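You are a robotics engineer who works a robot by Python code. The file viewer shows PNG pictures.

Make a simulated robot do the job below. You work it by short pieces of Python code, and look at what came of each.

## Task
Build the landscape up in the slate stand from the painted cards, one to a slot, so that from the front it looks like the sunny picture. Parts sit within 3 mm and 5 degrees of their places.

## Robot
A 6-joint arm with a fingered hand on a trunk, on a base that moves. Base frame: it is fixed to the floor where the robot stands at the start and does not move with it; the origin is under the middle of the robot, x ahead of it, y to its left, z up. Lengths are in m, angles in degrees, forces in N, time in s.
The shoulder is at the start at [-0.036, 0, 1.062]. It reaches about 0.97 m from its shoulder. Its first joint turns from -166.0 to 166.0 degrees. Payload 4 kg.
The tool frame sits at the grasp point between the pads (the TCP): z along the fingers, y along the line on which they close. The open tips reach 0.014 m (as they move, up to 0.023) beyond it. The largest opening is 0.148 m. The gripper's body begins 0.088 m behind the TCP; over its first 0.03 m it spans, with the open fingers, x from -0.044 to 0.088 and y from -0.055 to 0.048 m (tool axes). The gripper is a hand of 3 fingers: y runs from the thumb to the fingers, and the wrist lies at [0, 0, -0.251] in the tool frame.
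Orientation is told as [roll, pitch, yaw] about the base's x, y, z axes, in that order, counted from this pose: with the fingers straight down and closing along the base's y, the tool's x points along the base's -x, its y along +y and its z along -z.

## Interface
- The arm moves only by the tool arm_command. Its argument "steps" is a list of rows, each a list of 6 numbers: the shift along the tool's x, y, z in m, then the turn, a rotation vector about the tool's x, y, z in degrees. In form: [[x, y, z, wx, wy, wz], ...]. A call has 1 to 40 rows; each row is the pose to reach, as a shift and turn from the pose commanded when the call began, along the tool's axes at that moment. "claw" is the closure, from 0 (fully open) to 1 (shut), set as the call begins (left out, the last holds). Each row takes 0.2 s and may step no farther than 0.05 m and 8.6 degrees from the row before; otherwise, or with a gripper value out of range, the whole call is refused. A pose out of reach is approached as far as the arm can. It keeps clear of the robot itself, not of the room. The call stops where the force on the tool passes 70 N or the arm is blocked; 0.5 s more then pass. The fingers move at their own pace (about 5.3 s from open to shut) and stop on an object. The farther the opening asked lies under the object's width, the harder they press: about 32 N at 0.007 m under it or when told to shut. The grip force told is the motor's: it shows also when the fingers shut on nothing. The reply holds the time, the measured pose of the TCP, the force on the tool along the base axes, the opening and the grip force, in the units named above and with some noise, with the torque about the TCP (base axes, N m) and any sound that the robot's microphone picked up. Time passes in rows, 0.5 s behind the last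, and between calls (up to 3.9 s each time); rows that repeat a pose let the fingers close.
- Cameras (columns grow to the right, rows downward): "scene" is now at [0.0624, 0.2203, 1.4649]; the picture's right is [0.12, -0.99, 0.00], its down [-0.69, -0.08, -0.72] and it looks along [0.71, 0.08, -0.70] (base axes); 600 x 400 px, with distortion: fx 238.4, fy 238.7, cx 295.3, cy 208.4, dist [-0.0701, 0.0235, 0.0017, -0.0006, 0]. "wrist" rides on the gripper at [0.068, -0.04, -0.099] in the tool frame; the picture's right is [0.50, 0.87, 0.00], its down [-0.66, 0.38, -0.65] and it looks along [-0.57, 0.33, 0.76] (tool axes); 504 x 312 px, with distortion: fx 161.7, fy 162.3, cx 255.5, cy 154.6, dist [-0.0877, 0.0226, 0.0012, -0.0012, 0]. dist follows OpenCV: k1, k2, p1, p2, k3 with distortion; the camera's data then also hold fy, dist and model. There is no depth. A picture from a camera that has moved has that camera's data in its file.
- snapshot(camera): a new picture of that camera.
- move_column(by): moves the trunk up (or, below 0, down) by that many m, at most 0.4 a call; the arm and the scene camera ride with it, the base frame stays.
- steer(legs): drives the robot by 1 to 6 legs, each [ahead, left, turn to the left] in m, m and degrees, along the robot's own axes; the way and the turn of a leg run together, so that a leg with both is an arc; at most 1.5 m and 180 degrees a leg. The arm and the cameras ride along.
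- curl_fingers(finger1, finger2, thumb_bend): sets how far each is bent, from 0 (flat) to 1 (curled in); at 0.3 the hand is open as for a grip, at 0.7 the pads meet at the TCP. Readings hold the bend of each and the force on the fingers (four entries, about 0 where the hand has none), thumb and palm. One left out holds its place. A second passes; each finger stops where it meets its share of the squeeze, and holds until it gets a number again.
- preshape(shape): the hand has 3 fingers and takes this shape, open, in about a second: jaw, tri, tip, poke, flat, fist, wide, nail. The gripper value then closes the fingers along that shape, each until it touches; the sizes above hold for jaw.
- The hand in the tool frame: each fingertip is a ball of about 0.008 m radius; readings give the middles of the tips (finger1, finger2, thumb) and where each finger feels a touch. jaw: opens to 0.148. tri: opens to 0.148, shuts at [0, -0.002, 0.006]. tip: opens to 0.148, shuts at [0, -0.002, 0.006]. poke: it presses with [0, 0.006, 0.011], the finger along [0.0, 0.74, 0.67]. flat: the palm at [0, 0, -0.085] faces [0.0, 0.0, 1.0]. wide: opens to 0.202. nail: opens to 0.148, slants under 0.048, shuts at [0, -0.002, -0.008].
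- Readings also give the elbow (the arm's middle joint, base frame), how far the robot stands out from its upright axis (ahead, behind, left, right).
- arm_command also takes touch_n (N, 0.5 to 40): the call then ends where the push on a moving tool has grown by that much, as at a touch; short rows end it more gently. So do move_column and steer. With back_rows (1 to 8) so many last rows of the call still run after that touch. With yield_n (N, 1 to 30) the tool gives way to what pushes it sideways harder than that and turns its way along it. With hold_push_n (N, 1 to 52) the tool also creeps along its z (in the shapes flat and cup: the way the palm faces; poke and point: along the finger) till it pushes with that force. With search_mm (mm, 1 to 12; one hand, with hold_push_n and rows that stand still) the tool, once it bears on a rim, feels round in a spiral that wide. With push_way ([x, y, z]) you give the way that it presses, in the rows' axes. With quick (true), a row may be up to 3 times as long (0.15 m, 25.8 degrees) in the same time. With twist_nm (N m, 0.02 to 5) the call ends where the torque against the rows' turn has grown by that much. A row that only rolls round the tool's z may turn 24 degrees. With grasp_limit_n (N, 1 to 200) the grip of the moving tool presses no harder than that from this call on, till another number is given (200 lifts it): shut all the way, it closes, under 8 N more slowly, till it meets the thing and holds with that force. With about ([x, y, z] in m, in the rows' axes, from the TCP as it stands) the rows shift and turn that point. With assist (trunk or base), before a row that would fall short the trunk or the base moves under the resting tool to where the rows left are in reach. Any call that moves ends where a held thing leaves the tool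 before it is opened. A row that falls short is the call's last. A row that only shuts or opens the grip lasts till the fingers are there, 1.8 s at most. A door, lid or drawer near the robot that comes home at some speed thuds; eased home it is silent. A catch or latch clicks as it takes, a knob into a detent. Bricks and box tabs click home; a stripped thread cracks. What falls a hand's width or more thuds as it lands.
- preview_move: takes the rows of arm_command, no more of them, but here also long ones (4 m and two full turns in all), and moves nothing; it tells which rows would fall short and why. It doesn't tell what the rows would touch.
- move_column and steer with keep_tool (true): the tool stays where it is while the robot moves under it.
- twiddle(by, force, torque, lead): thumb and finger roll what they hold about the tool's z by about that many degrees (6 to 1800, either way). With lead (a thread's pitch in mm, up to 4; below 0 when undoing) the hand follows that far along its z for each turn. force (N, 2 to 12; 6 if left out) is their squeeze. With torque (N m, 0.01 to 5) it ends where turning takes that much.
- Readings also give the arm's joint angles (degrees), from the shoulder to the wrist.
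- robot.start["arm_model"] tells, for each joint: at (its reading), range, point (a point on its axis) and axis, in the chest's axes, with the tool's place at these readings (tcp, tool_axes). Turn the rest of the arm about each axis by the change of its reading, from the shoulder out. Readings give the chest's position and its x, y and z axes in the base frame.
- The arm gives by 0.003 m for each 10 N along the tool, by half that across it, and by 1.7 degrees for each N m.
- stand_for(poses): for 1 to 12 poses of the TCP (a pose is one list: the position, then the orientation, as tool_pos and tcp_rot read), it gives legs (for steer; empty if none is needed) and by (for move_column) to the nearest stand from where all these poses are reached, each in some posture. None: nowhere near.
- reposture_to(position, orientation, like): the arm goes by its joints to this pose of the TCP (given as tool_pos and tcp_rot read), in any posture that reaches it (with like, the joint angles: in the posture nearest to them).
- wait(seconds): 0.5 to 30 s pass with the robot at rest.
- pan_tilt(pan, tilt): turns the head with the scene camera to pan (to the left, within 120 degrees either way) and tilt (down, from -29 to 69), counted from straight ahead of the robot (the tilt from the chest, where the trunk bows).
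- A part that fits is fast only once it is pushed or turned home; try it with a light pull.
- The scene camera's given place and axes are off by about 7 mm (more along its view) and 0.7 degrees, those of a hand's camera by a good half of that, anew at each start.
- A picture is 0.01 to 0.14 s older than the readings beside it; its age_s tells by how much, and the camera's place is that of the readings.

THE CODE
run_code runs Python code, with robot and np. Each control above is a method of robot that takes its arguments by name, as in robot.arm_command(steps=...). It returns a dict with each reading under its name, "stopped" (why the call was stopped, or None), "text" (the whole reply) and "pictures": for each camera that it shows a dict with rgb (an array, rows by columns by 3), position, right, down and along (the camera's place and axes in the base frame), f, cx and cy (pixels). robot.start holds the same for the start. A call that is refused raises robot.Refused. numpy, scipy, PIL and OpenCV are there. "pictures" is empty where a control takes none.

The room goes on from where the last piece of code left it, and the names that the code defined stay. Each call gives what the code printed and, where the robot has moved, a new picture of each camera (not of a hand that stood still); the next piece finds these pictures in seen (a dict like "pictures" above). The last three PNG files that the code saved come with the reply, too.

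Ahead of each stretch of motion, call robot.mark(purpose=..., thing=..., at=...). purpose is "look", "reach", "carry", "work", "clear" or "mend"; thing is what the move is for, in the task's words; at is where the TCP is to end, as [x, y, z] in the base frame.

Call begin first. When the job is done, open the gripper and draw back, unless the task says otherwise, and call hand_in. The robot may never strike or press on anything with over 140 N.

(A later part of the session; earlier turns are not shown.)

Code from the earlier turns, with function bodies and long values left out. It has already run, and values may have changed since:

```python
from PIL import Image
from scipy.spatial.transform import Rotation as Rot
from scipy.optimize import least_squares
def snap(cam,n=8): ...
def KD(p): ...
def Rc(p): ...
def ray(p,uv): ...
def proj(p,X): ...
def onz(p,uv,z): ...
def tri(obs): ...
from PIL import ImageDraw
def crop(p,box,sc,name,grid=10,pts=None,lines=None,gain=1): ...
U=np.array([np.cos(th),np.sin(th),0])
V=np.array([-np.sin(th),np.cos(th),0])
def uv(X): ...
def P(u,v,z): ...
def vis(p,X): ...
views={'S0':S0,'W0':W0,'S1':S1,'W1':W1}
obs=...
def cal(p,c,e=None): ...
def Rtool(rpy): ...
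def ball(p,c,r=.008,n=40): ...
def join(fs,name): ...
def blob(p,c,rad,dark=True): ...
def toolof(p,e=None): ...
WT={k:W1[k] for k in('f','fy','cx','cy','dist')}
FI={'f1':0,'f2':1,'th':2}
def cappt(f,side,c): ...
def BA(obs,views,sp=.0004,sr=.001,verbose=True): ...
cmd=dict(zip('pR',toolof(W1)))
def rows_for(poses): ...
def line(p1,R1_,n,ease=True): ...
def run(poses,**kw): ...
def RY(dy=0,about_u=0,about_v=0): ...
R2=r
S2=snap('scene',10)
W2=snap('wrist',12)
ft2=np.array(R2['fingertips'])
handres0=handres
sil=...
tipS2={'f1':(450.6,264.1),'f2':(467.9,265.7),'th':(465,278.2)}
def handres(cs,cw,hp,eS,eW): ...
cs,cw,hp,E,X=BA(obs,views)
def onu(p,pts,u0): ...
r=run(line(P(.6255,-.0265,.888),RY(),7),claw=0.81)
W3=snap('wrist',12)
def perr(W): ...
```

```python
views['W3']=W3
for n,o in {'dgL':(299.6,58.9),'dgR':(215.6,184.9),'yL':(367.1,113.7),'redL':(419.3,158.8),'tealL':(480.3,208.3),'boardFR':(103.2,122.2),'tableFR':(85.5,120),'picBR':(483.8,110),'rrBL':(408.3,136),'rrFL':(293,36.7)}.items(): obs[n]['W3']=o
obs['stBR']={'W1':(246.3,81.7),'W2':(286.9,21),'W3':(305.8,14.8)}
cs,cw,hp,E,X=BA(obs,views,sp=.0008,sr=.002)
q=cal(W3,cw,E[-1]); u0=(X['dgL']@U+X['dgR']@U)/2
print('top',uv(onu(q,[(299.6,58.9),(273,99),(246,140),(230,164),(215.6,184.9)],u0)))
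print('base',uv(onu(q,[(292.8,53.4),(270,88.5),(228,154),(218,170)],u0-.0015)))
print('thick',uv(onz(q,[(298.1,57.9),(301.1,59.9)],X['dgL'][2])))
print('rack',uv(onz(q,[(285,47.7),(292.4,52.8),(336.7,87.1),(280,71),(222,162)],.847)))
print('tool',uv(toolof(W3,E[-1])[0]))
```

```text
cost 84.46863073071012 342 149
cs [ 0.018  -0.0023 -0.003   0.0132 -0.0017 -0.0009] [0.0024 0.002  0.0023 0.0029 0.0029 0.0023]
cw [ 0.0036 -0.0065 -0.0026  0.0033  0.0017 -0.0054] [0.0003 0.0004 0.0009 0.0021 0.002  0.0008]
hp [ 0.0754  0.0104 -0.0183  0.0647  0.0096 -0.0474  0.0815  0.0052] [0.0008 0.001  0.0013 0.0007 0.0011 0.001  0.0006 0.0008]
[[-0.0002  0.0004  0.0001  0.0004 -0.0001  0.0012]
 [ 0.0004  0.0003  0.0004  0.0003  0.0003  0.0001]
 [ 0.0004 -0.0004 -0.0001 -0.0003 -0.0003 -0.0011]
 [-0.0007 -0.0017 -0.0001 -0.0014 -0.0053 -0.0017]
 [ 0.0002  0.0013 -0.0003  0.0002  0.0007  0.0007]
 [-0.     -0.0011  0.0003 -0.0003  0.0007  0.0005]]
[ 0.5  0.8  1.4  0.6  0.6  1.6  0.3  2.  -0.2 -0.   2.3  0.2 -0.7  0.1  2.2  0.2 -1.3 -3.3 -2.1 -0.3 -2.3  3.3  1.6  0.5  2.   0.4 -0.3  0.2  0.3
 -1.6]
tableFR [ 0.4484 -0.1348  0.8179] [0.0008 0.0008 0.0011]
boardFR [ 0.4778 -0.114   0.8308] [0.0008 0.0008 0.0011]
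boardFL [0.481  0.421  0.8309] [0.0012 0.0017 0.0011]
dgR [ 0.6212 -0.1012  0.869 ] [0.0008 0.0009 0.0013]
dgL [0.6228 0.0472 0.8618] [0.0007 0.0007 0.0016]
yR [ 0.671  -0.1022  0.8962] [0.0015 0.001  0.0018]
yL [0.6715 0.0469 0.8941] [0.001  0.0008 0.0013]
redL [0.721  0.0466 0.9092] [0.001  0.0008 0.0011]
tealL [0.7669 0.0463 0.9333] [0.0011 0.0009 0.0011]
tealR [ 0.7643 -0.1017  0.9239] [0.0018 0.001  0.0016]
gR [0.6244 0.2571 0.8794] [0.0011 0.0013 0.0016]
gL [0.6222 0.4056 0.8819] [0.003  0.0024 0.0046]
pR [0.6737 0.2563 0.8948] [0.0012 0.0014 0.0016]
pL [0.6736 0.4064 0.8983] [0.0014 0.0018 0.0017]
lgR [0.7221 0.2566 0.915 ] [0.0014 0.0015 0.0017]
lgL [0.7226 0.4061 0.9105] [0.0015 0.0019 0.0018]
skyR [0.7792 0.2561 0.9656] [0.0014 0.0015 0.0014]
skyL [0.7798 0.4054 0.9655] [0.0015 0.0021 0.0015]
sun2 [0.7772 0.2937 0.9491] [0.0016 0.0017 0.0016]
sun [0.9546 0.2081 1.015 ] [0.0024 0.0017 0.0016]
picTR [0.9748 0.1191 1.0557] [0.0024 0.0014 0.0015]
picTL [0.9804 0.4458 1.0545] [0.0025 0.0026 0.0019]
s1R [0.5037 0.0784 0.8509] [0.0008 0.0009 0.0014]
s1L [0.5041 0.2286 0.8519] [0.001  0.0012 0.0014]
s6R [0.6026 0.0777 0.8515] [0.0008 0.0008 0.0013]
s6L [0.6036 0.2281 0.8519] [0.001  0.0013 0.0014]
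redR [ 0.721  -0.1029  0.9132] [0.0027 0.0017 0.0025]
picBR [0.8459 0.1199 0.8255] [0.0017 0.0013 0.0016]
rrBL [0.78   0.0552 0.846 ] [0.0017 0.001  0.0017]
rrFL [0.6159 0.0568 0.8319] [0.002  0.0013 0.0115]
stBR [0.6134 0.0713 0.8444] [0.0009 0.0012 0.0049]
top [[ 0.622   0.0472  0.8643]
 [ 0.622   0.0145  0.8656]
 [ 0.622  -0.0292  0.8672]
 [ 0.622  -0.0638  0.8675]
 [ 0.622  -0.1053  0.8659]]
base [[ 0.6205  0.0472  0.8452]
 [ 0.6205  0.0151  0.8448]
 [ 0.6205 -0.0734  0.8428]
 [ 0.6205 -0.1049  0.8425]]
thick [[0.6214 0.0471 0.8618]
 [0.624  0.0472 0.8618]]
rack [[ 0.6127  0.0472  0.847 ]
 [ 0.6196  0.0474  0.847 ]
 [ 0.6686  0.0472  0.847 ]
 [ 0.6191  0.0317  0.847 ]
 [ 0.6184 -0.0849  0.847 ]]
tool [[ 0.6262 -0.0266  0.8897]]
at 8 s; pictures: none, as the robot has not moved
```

```python
Rg=RY(-.5,-.25,-.15)
r=run(line(P(.6247,-.027,.8643),Rg,4),touch_n=6)
if not r['stopped']:
    W4=snap('wrist',8); perr(W4)
    r=run([(cmd['p'],cmd['R'])]*3,claw=1.0,grasp_limit_n=20); print(r['text'])
R5=r; W5=snap('wrist',10); perr(W5)
crop(W4,(170,20,350,230),4,'t1.png',gain=1.6);crop(W5,(170,20,350,230),4,'t2.png',gain=1.6);join(['t1.png','t2.png'],'a.png')
```

```text
t 9.7 stop None uv [ 0.6259 -0.0275  0.8664] rot [-0.1, -0.3, -76.0] F [-0.4, -1.1, -0.5] M [0.03, 0.0, 0.05] w 0.0295 gf 0.0 [0.0, 0.0, 0.1, 0.0, 0.0, 0.0]
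cam tool [ 0.6249 -0.027   0.8655] cmd [ 0.6247 -0.027   0.8643] rot err(u,v,z) [0.1337 0.2992 0.2149]
t 11.8 stop None uv [ 0.6255 -0.0275  0.8664] rot [-0.1, -0.3, -76.0] F [-0.7, 0.0, -0.1] M [0.01, 0.02, -0.01] w 0.0024 gf 19.9 [0.0, 0.0, 0.1, 0.0, 18.9, 0.0]
time: 11.8
tool_pos: [0.6129, 0.1278, 0.8664]
tcp_rot: [-0.1, -0.3, -76.0]
force: [-0.7, 0.0, -0.1]
mean force: [-0.23, 0.06, 0.1]
moment: [0.01, 0.02, -0.01]
grip_width: 0.0024
grasp_force: 19.9
shape: jaw
bend: [0.71, 0.71, 0.69]
finger forces: [0.0, 0.0, 0.1, 0.0, 18.9, 0.0]
fingertips: [[0.0051, 0.0039, 0.0054], [-0.0056, 0.0034, 0.0051], [0.0005, -0.0085, 0.005]]
touch: [-, -, [0.0006, -0.0031, 0.0053]]
joint angles: [21.5, 24.5, 0.0, 105.3, 5.2, 40.9, -24.9]
elbow: [0.3592, 0.1727, 1.3521]
joints allow a turn about the tool's z of: [190.0, -140.0]
trunk travel left (down, up): [-0.214, 0.103]
robot x, y, heading: [0.1563, 0.1925, 14.0]
stands out: [0.485, 0.305, 0.331, 0.26]
chest position: [0.0909, 0.1784, 1.0676]
chest axes: [[0.9547, 0.2418, -0.1733], [-0.2455, 0.9694, 0.0], [0.168, 0.0425, 0.9849]]
head pan, tilt: [6.7, 44.3]
cam tool [ 0.6245 -0.0271  0.8655] cmd [ 0.6247 -0.027   0.8643] rot err(u,v,z) [0.1355 0.3218 0.2142]
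at 12 s; pictures: scene, wrist, a.png
```

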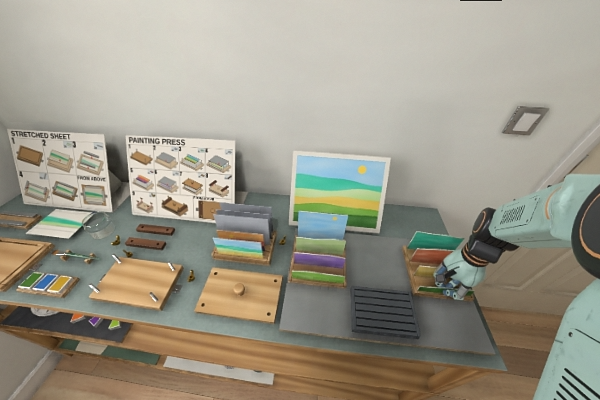

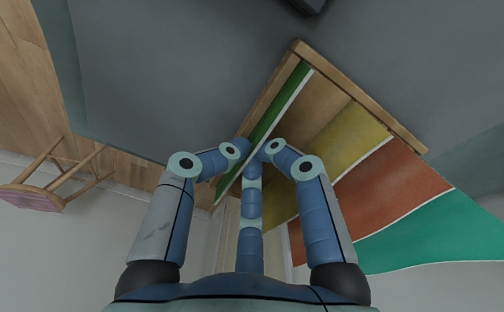

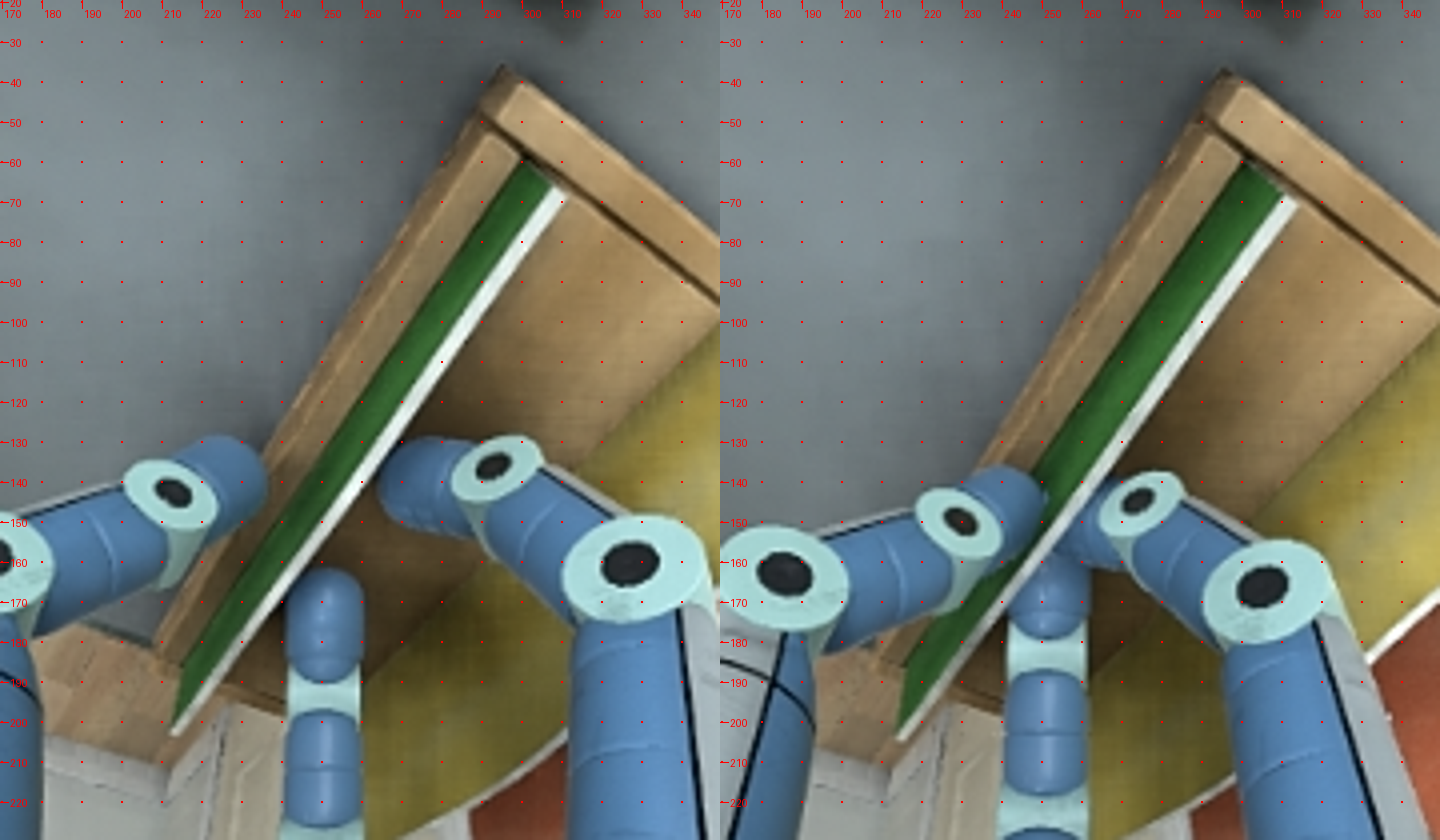

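```python
robot.mark(purpose='carry',thing='dark green card',at=P(.5055,.153,.868))
r=run(line(cmd['p']+[0,0,.04],cmd['R'],7))
R6=r; print(r['fingertips'],r.get('touch')); W6=snap('wrist',10); S6=snap('scene',8); perr(W6)
crop(W6,(190,20,350,215),6,'t1.png',gain=1.6);crop(S6,(400,240,500,320),8,'t2.png',gain=1.3);join(['t1.png','t2.png'],'a.png')
```

```text
t 13.5 stop None uv [ 0.6239 -0.0263  0.9043] rot [0.0, -0.3, -76.0] F [-0.3, -0.4, -0.1] M [-0.02, -0.03, -0.03] w 0.0024 gf 20.3 [0.0, 0.1, 0.1, 0.0, 18.5, 0.1]
[[0.0051, 0.0039, 0.0054], [-0.0056, 0.0034, 0.0051], [0.0005, -0.0085, 0.005]] [None, None, [0.0002, -0.0038, 0.0051]]
cam tool [ 0.6258 -0.0268  0.9049] cmd [ 0.6247 -0.027   0.9043] rot err(u,v,z) [0.0043 0.1205 0.1967]
at 14 s; pictures: scene, wrist, a.png
```

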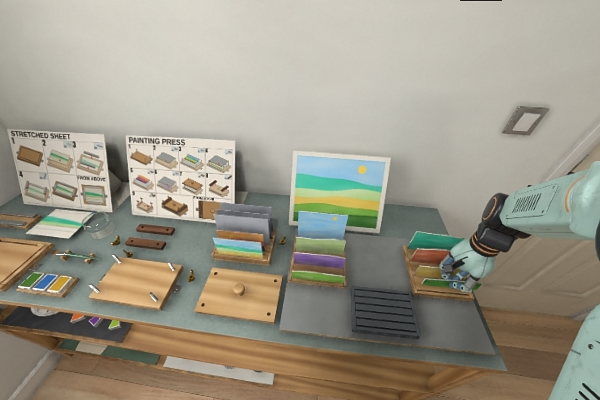

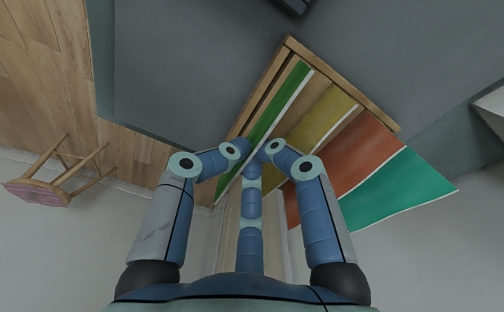

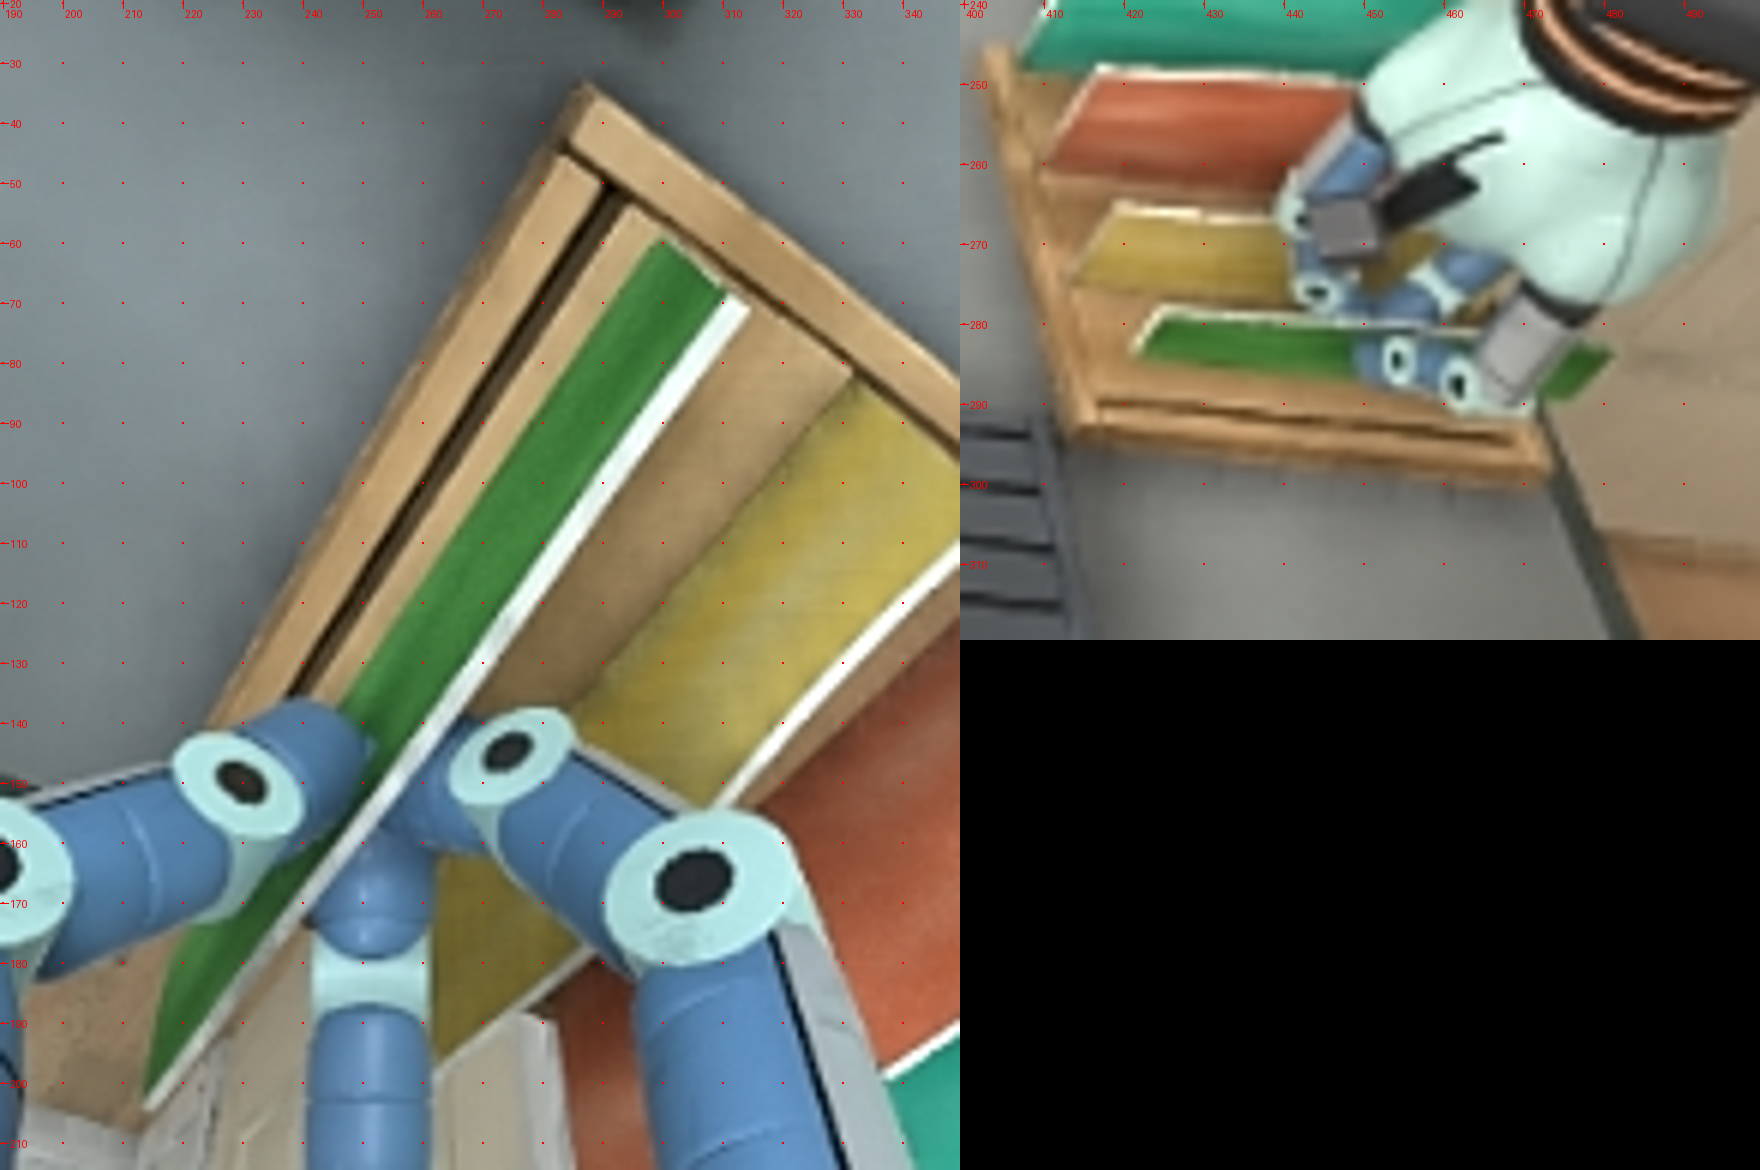

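```python
r=run(line(P(.5055,.1535,.894),RY(-.4,-.15,-.15),10))
R7=r; print(r['fingertips'],r.get('touch')); W7=snap('wrist',12); S7=snap('scene',12); perr(W7)
crop(W7,(170,10,430,230),6,'a.png',gain=2.0);crop(S7,(335,265,445,345),12,'b.png',gain=1.5)
```

```text
t 15.8 stop None uv [0.5063 0.1545 0.8948] rot [0.2, -0.1, -76.0] F [0.1, 0.4, 0.7] M [0.01, 0.0, -0.01] w 0.0024 gf 19.6 [0.0, 0.0, 0.1, 0.0, 18.3, 0.0]
[[0.0051, 0.0039, 0.0054], [-0.0056, 0.0034, 0.0051], [0.0005, -0.0085, 0.005]] [None, None, [0.0, -0.0035, 0.0053]]
cam tool [0.5071 0.1551 0.8943] cmd [0.5055 0.1535 0.894 ] rot err(u,v,z) [0.069  0.0642 0.1523]
at 16 s; pictures: scene, wrist, a.png, b.png
```

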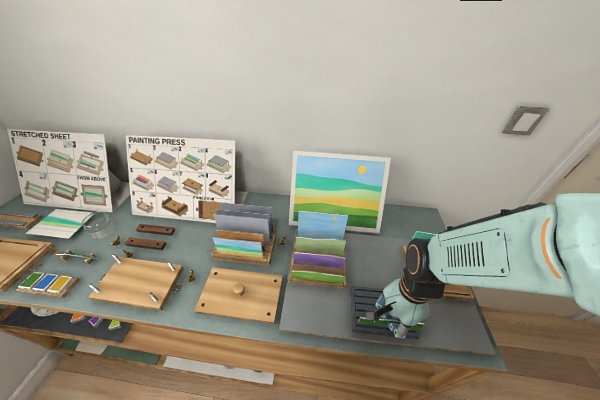

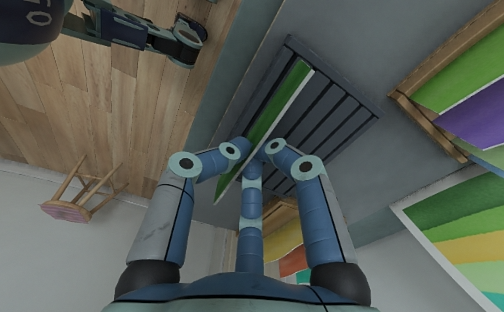

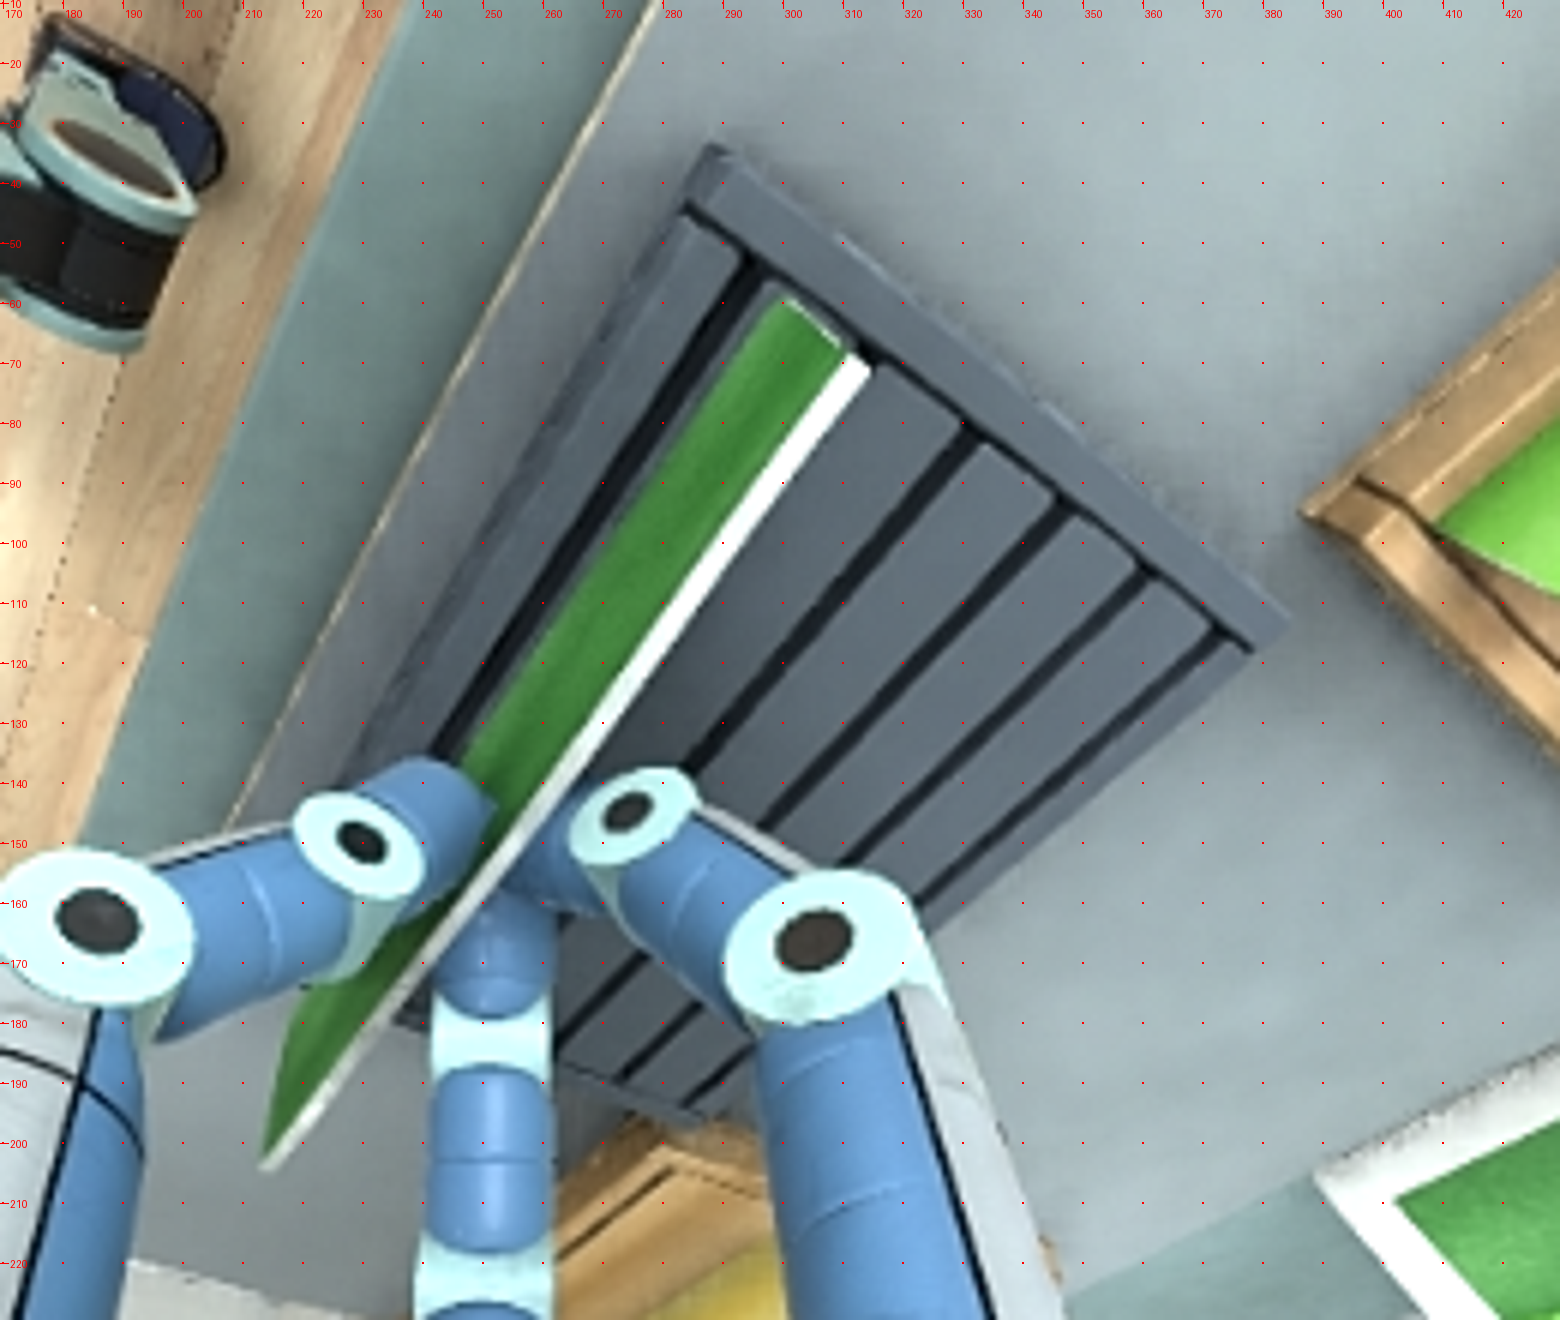

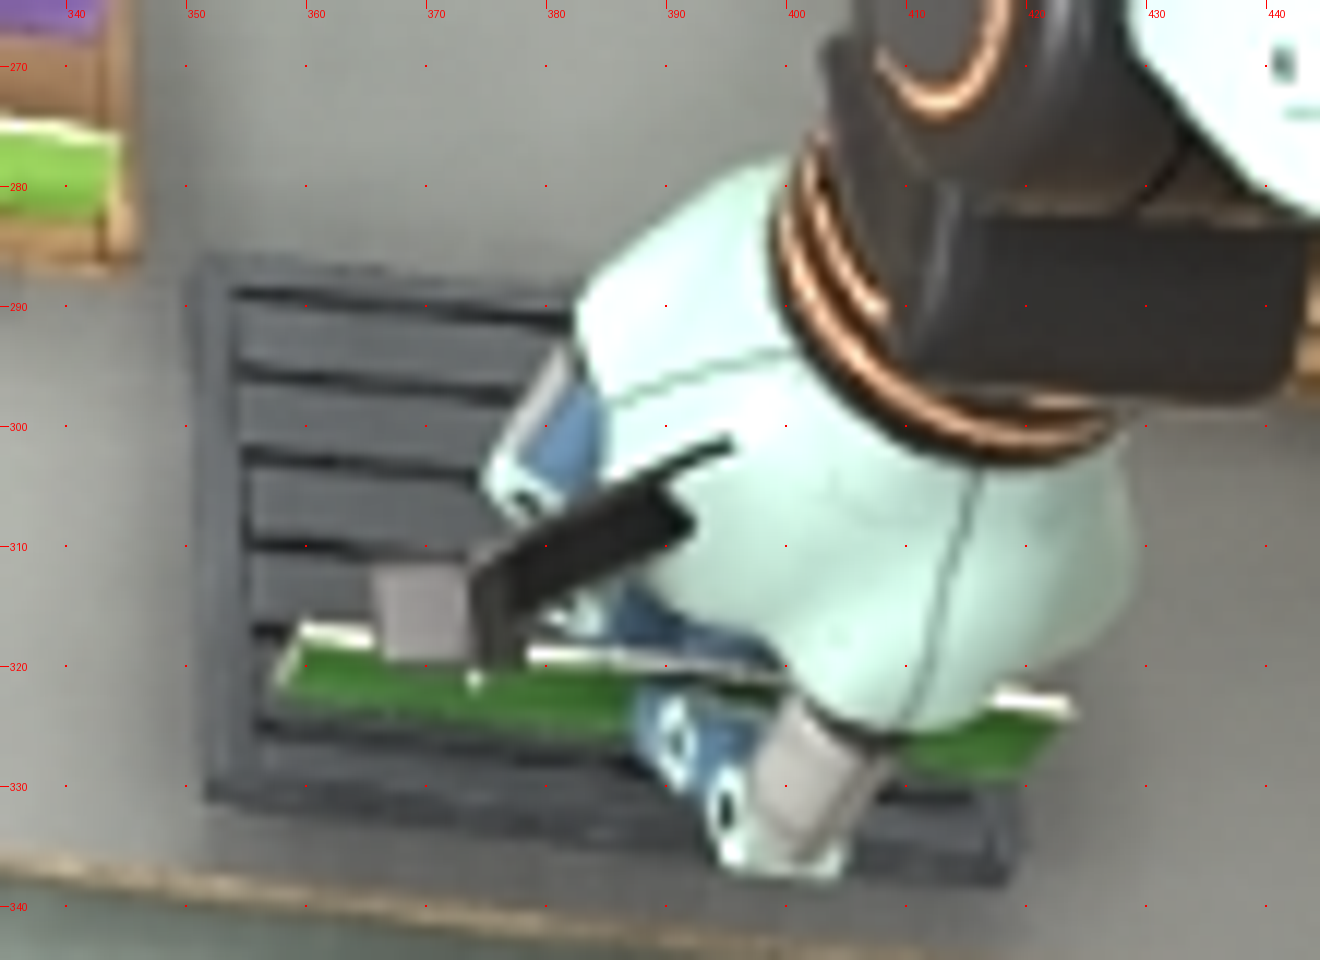

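```python
from scipy.ndimage import map_coordinates, gaussian_filter1d
def samp(p,pts):
    if 'lin' not in p:
        from scipy.ndimage import spline_filter
        p['lin']=[spline_filter(np.asarray(p['rgb'],float)[:,:,c],3) for c in range(3)]
    pts=np.asarray(pts); return np.stack([map_coordinates(p['lin'][c],[pts[...,1],pts[...,0]],order=3,prefilter=False,mode='nearest') for c in range(3)],-1)
for pt in [(320,95),(300,125),(350,110),(280,60),(255,105),(270,183),(330,70),(240,140),(275,160),(290,90),(250,190),(200,200),(230,190)]: print(pt,samp(W7,pt))
def ortho(q,z,u0,u1,v0,v1,name,s=8000,gain=2.2):
    uu,vv=np.meshgrid(np.arange(u1,u0,-1/s),np.arange(v1,v0,-1/s),indexing='ij')
    Xw=uu[...,None]*U+vv[...,None]*V+[0,0,z]
    Xc=(Xw-q['position'])@Rc(q); x,y=Xc[...,0]/Xc[...,2],Xc[...,1]/Xc[...,2]; k1,k2,p1,p2,_=q['dist']; r2=x*x+y*y; f=1+k1*r2+k2*r2*r2
    px=np.stack([q['f']*(x*f+2*p1*x*y+p2*(r2+2*x*x))+q['cx'],q['fy']*(y*f+p1*(r2+2*y*y)+2*p2*x*y)+q['cy']],-1)
    im=Image.fromarray(np.clip(samp(q,px)*gain,0,255).astype(np.uint8)); d=ImageDraw.Draw(im)
    for u in np.arange(np.ceil(u0*100),u1*100)/100:
        d.text((2,(u1-u)*s-5),'%.2f'%u,fill=(255,0,0))
        for v in np.arange(np.ceil(v0*100),v1*100)/100: d.rectangle([(v1-v)*s-1,(u1-u)*s-1,(v1-v)*s+1,(u1-u)*s+1],fill=(255,0,0)); d.text(((v1-v)*s-8,2),'%.2f'%v,fill=(255,0,0))
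    im.save(name)
ortho(cal(W7,cw),.851,.485,.62,.06,.25,'a.png')
crop(W7,(275,35,325,85),16,'t1.png',gain=2.2,grid=5);crop(W7,(200,165,245,210),16,'t2.png',gain=2.2,grid=5);join(['t1.png','t2.png'],'b.png')
```

```text
Traceback (most recent call last):
  File "code24", line 8, in <module>
    for pt in [(320,95),(300,125),(350,110),(280,60),(255,105),(270,183),(330,70),(240,140),(275,160),(290,90),(250,190),(200,200),(230,190)]: print(pt,samp(W7,pt))
                                                                                                                                                        ~~~~^^^^^^^
  File "code24", line 7, in samp
    pts=np.asarray(pts); return np.stack([map_coordinates(p['lin'][c],[pts[...,1],pts[...,0]],order=3,prefilter=False,mode='nearest') for c in range(3)],-1)
                                          ~~~~~~~~~~~~~~~^^^^^^^^^^^^^^^^^^^^^^^^^^^^^^^^^^^^^^^^^^^^^^^^^^^^^^^^^^^^^^^^^^^^^^^^^^^^
RuntimeError: input and output rank must be > 0
at 16 s; pictures: none, as the robot has not moved
```

```python
for pt in [(320,95),(300,125),(350,110),(280,60),(255,105),(270,183),(330,70),(240,140),(275,160),(290,90),(250,190),(200,200),(230,190)]: print(pt,samp(W7,[pt]))
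def ortho(q,z,u0,u1,v0,v1,name,s=8000,gain=2.2):
    uu,vv=np.meshgrid(np.arange(u1,u0,-1/s),np.arange(v1,v0,-1/s),indexing='ij')
    Xw=uu[...,None]*U+vv[...,None]*V+[0,0,z]
    Xc=(Xw-q['position'])@Rc(q); x,y=Xc[...,0]/Xc[...,2],Xc[...,1]/Xc[...,2]; k1,k2,p1,p2,_=q['dist']; r2=x*x+y*y; f=1+k1*r2+k2*r2*r2
    px=np.stack([q['f']*(x*f+2*p1*x*y+p2*(r2+2*x*x))+q['cx'],q['fy']*(y*f+p1*(r2+2*y*y)+2*p2*x*y)+q['cy']],-1)
    im=Image.fromarray(np.clip(samp(q,px)*gain,0,255).astype(np.uint8)); d=ImageDraw.Draw(im)
    for u in np.arange(np.ceil(u0*100),u1*100)/100:
        d.text((2,(u1-u)*s-5),'%.2f'%u,fill=(255,0,0))
        for v in np.arange(np.ceil(v0*100),v1*100)/100: d.rectangle([(v1-v)*s-1,(u1-u)*s-1,(v1-v)*s+1,(u1-u)*s+1],fill=(255,0,0)); d.text(((v1-v)*s-8,2),'%.2f'%v,fill=(255,0,0))
    im.save(name)
ortho(cal(W7,cw),.851,.485,.62,.06,.25,'a.png')
crop(W7,(275,35,325,85),16,'t1.png',gain=2.2,grid=5);crop(W7,(200,165,245,210),16,'t2.png',gain=2.2,grid=5);join(['t1.png','t2.png'],'b.png')
```

```text
(320, 95) [[13.1667 16.1667 18.5   ]]
(300, 125) [[44.75 51.   55.5 ]]
(350, 110) [[51.5833 58.6667 64.    ]]
(280, 60) [[46.5    53.25   57.6667]]
(255, 105) [[41.8333 48.0833 52.25  ]]
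(270, 183) [[38.     44.     47.0833]]
(330, 70) [[51.5833 58.3333 63.5833]]
(240, 140) [[52.6667 76.3333 98.6667]]
(275, 160) [[30.8333 47.75   62.75  ]]
(290, 90) [[31.9167 63.9167 28.8333]]
(250, 190) [[ 60.4167  86.1667 111.    ]]
(200, 200) [[70.8333 76.9167 78.    ]]
(230, 190) [[67.4167 73.     74.1667]]
at 16 s; pictures: a.png, b.png
```

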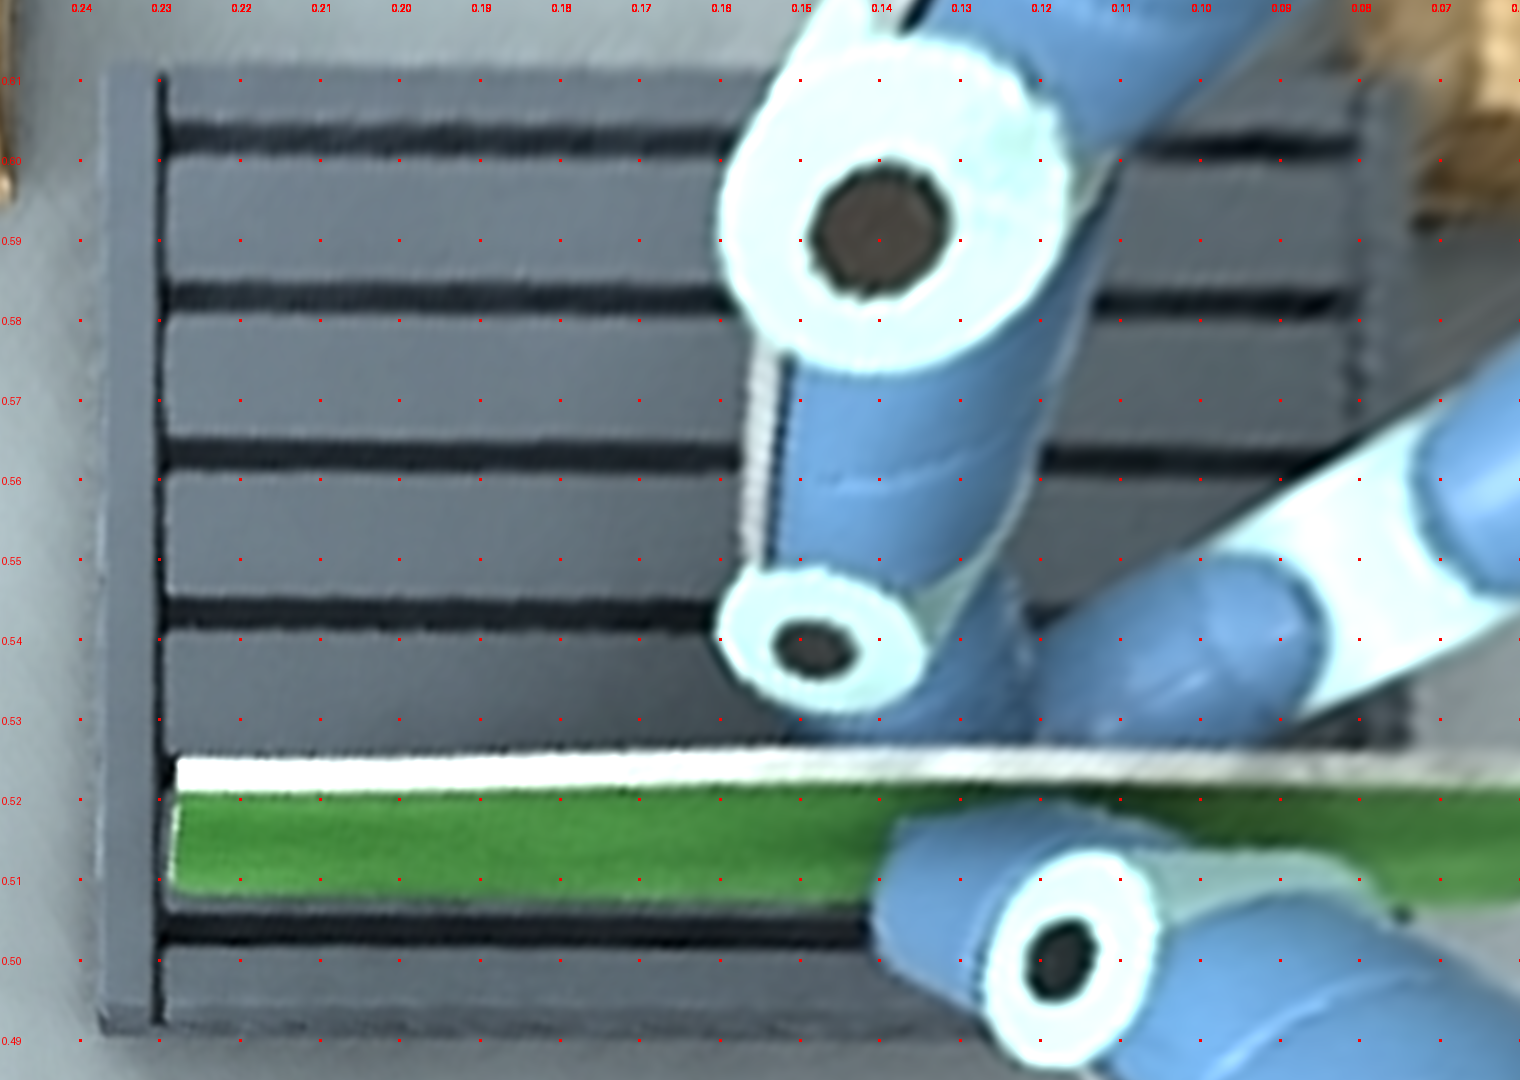

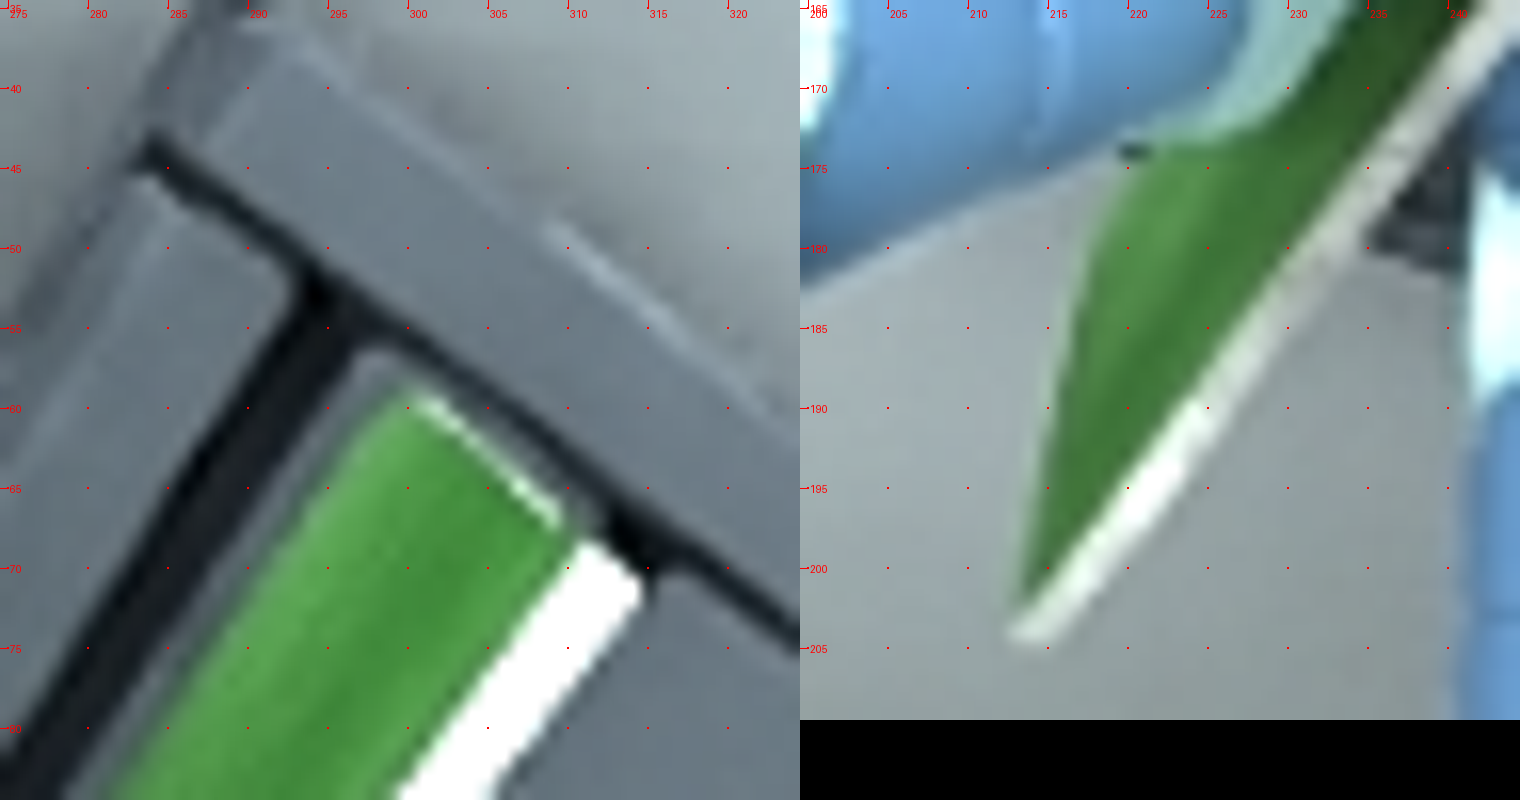

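```python
B=np.array([U,V,[0,0,1.]]).T   # uvz -> base
def stand_pts(sp,pts):  # sp: u,v,z of front slot's middle, rotvec in uvz
    return (Rot.from_rotvec(sp[3:6]).apply(np.atleast_2d(pts))+sp[:3])@B.T
def to_stand(sp,Xw): return Rot.from_rotvec(sp[3:6]).inv().apply(uv(np.atleast_2d(Xw))-sp[:3])
def is_slate(c): return (c.mean()>18)&(abs(c[1]/c[0]-1.145)<.07)&(abs(c[2]/c[0]-1.24)<.09)
def valley(q,a,b,half):
    t=(b-a)/np.linalg.norm(b-a); n=np.array([-t[1],t[0]]); s=np.arange(-half-3.5,half+3.51,.1)
    if not(5<a[0]<498 and 5<a[1]<306): return None
    pr=np.mean([samp(q,a+k*t+np.outer(s,n)) for k in(-.7,0,.7)],0)
    if not(is_slate(pr[:8].mean(0)) and is_slate(pr[-8:].mean(0))): return None
    g=pr.mean(1); i=np.argmin(gaussian_filter1d(g,half*6+1)); l,h_=g[:8].mean(),g[-8:].mean()
    if g[i]>.85*min(l,h_) or max(l,h_)>1.35*min(l,h_): return None
    try:
        j=i
        while g[j]<(l+g[i])/2: j-=1
        if j<0: return None
        e0=np.interp((l+g[i])/2,[g[j+1],g[j]],[s[j+1],s[j]]); j=i
        while g[j]<(h_+g[i])/2: j+=1
        e1=np.interp((h_+g[i])/2,[g[j-1],g[j]],[s[j-1],s[j]])
    except IndexError: return None
    return a+n*(e0+e1)/2,n,e1-e0
SP0=np.array([.504,.1545,.849,0,0,-.006]); GAP=.0756
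def fit_stand(W,slots=range(6),sp=SP0,srot=.003,draw=None):
    samp(W,[(0,0)]); q=cal(W,cw); sp=sp.copy()
    for it in range(3):
        M=[]
        for k in slots:
            for v in np.arange(-.071,.072,.003):
                a,b,c=proj(q,stand_pts(sp,[[.02*k,v,0],[.02*k,v+.001,0],[.02*k+.002,v,0]])); t=(b-a)/np.linalg.norm(b-a); hw=abs(t[0]*(c-a)[1]-t[1]*(c-a)[0])
                o=valley(q,a,b,hw)
                if o and abs(o[2]/hw/2-1)<.4: M.append(([.02*k,v,0],o[0],o[1],o[2]/hw*2,k))
        for sg in(1,-1):
            for u in [.02*k+d for k in range(-1,6) for d in(.006,.008,.01,.012,.014) if -.007<.02*k+d<.107]:
                a,b=proj(q,stand_pts(sp,[[u,sg*GAP,0],[u+.001,sg*GAP,0]])); o=valley(q,a,b,.3 if sg>0 else -.1)
                if o and o[2]<3: M.append(([u,sg*GAP,0],o[0],o[1],o[2],10*sg))
        Pm=np.array([m[0] for m in M]);px=np.array([m[1] for m in M]);N=np.array([m[2] for m in M])
        f=lambda s:np.r_[((proj(q,stand_pts(s,Pm))-px)*N).sum(1)/.25,(s[3:]-SP0[3:])/srot,(s[:3]-SP0[:3])/.002]
        o=least_squares(f,sp,loss='soft_l1',x_scale=.001); sp=o.x
    ks=np.array([m[4] for m in M]); res=o.fun[:len(M)]*.25
    print('stand',sp[:3],'deg',np.degrees(sp[3:]),{int(k):(int((ks==k).sum()),round(float(res[ks==k].mean()),2),round(float(np.mean([m[3] for m in M if m[4]==k])),2)) for k in np.unique(ks)},'rms',res.std().round(2))
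    if draw: crop(W,(190,20,420,220),7,draw,gain=2,pts=px)
    return sp
sp7=fit_stand(W7,draw='a.png')
def bottom(W,sp,L,R_,width=.15):
    q=cal(W,cw); o=to_stand(sp,q['position'])[0]; d=Rot.from_rotvec(sp[3:]).inv().apply(uv(ray(q,[L,R_]))); d=d/-d[:,2:]
    t=width/np.linalg.norm(d[0]-d[1]); return (o+d*t)*1000
print(bottom(W7,sp7,(299.6,58.4),(217.1,180.3)))
print('tool',to_stand(sp7,toolof(W7)[0])*1000)
```

```text
stand [0.5038 0.1548 0.8494] deg [ 0.134   0.0699 -0.2862] {-10: (5, -0.02, 1.28), 2: (22, 0.01, 4.13), 3: (31, -0.02, 3.93), 4: (31, 0.0, 3.79), 5: (26, 0.01, 3.76), 10: (22, 0.01, 1.66)} rms 0.07
[[ -0.1048  74.23    16.7048]
 [ -1.1438 -75.7664  16.7048]]
tool [[ 3.2396  0.4046 44.8873]]
at 16 s; pictures: a.png
```

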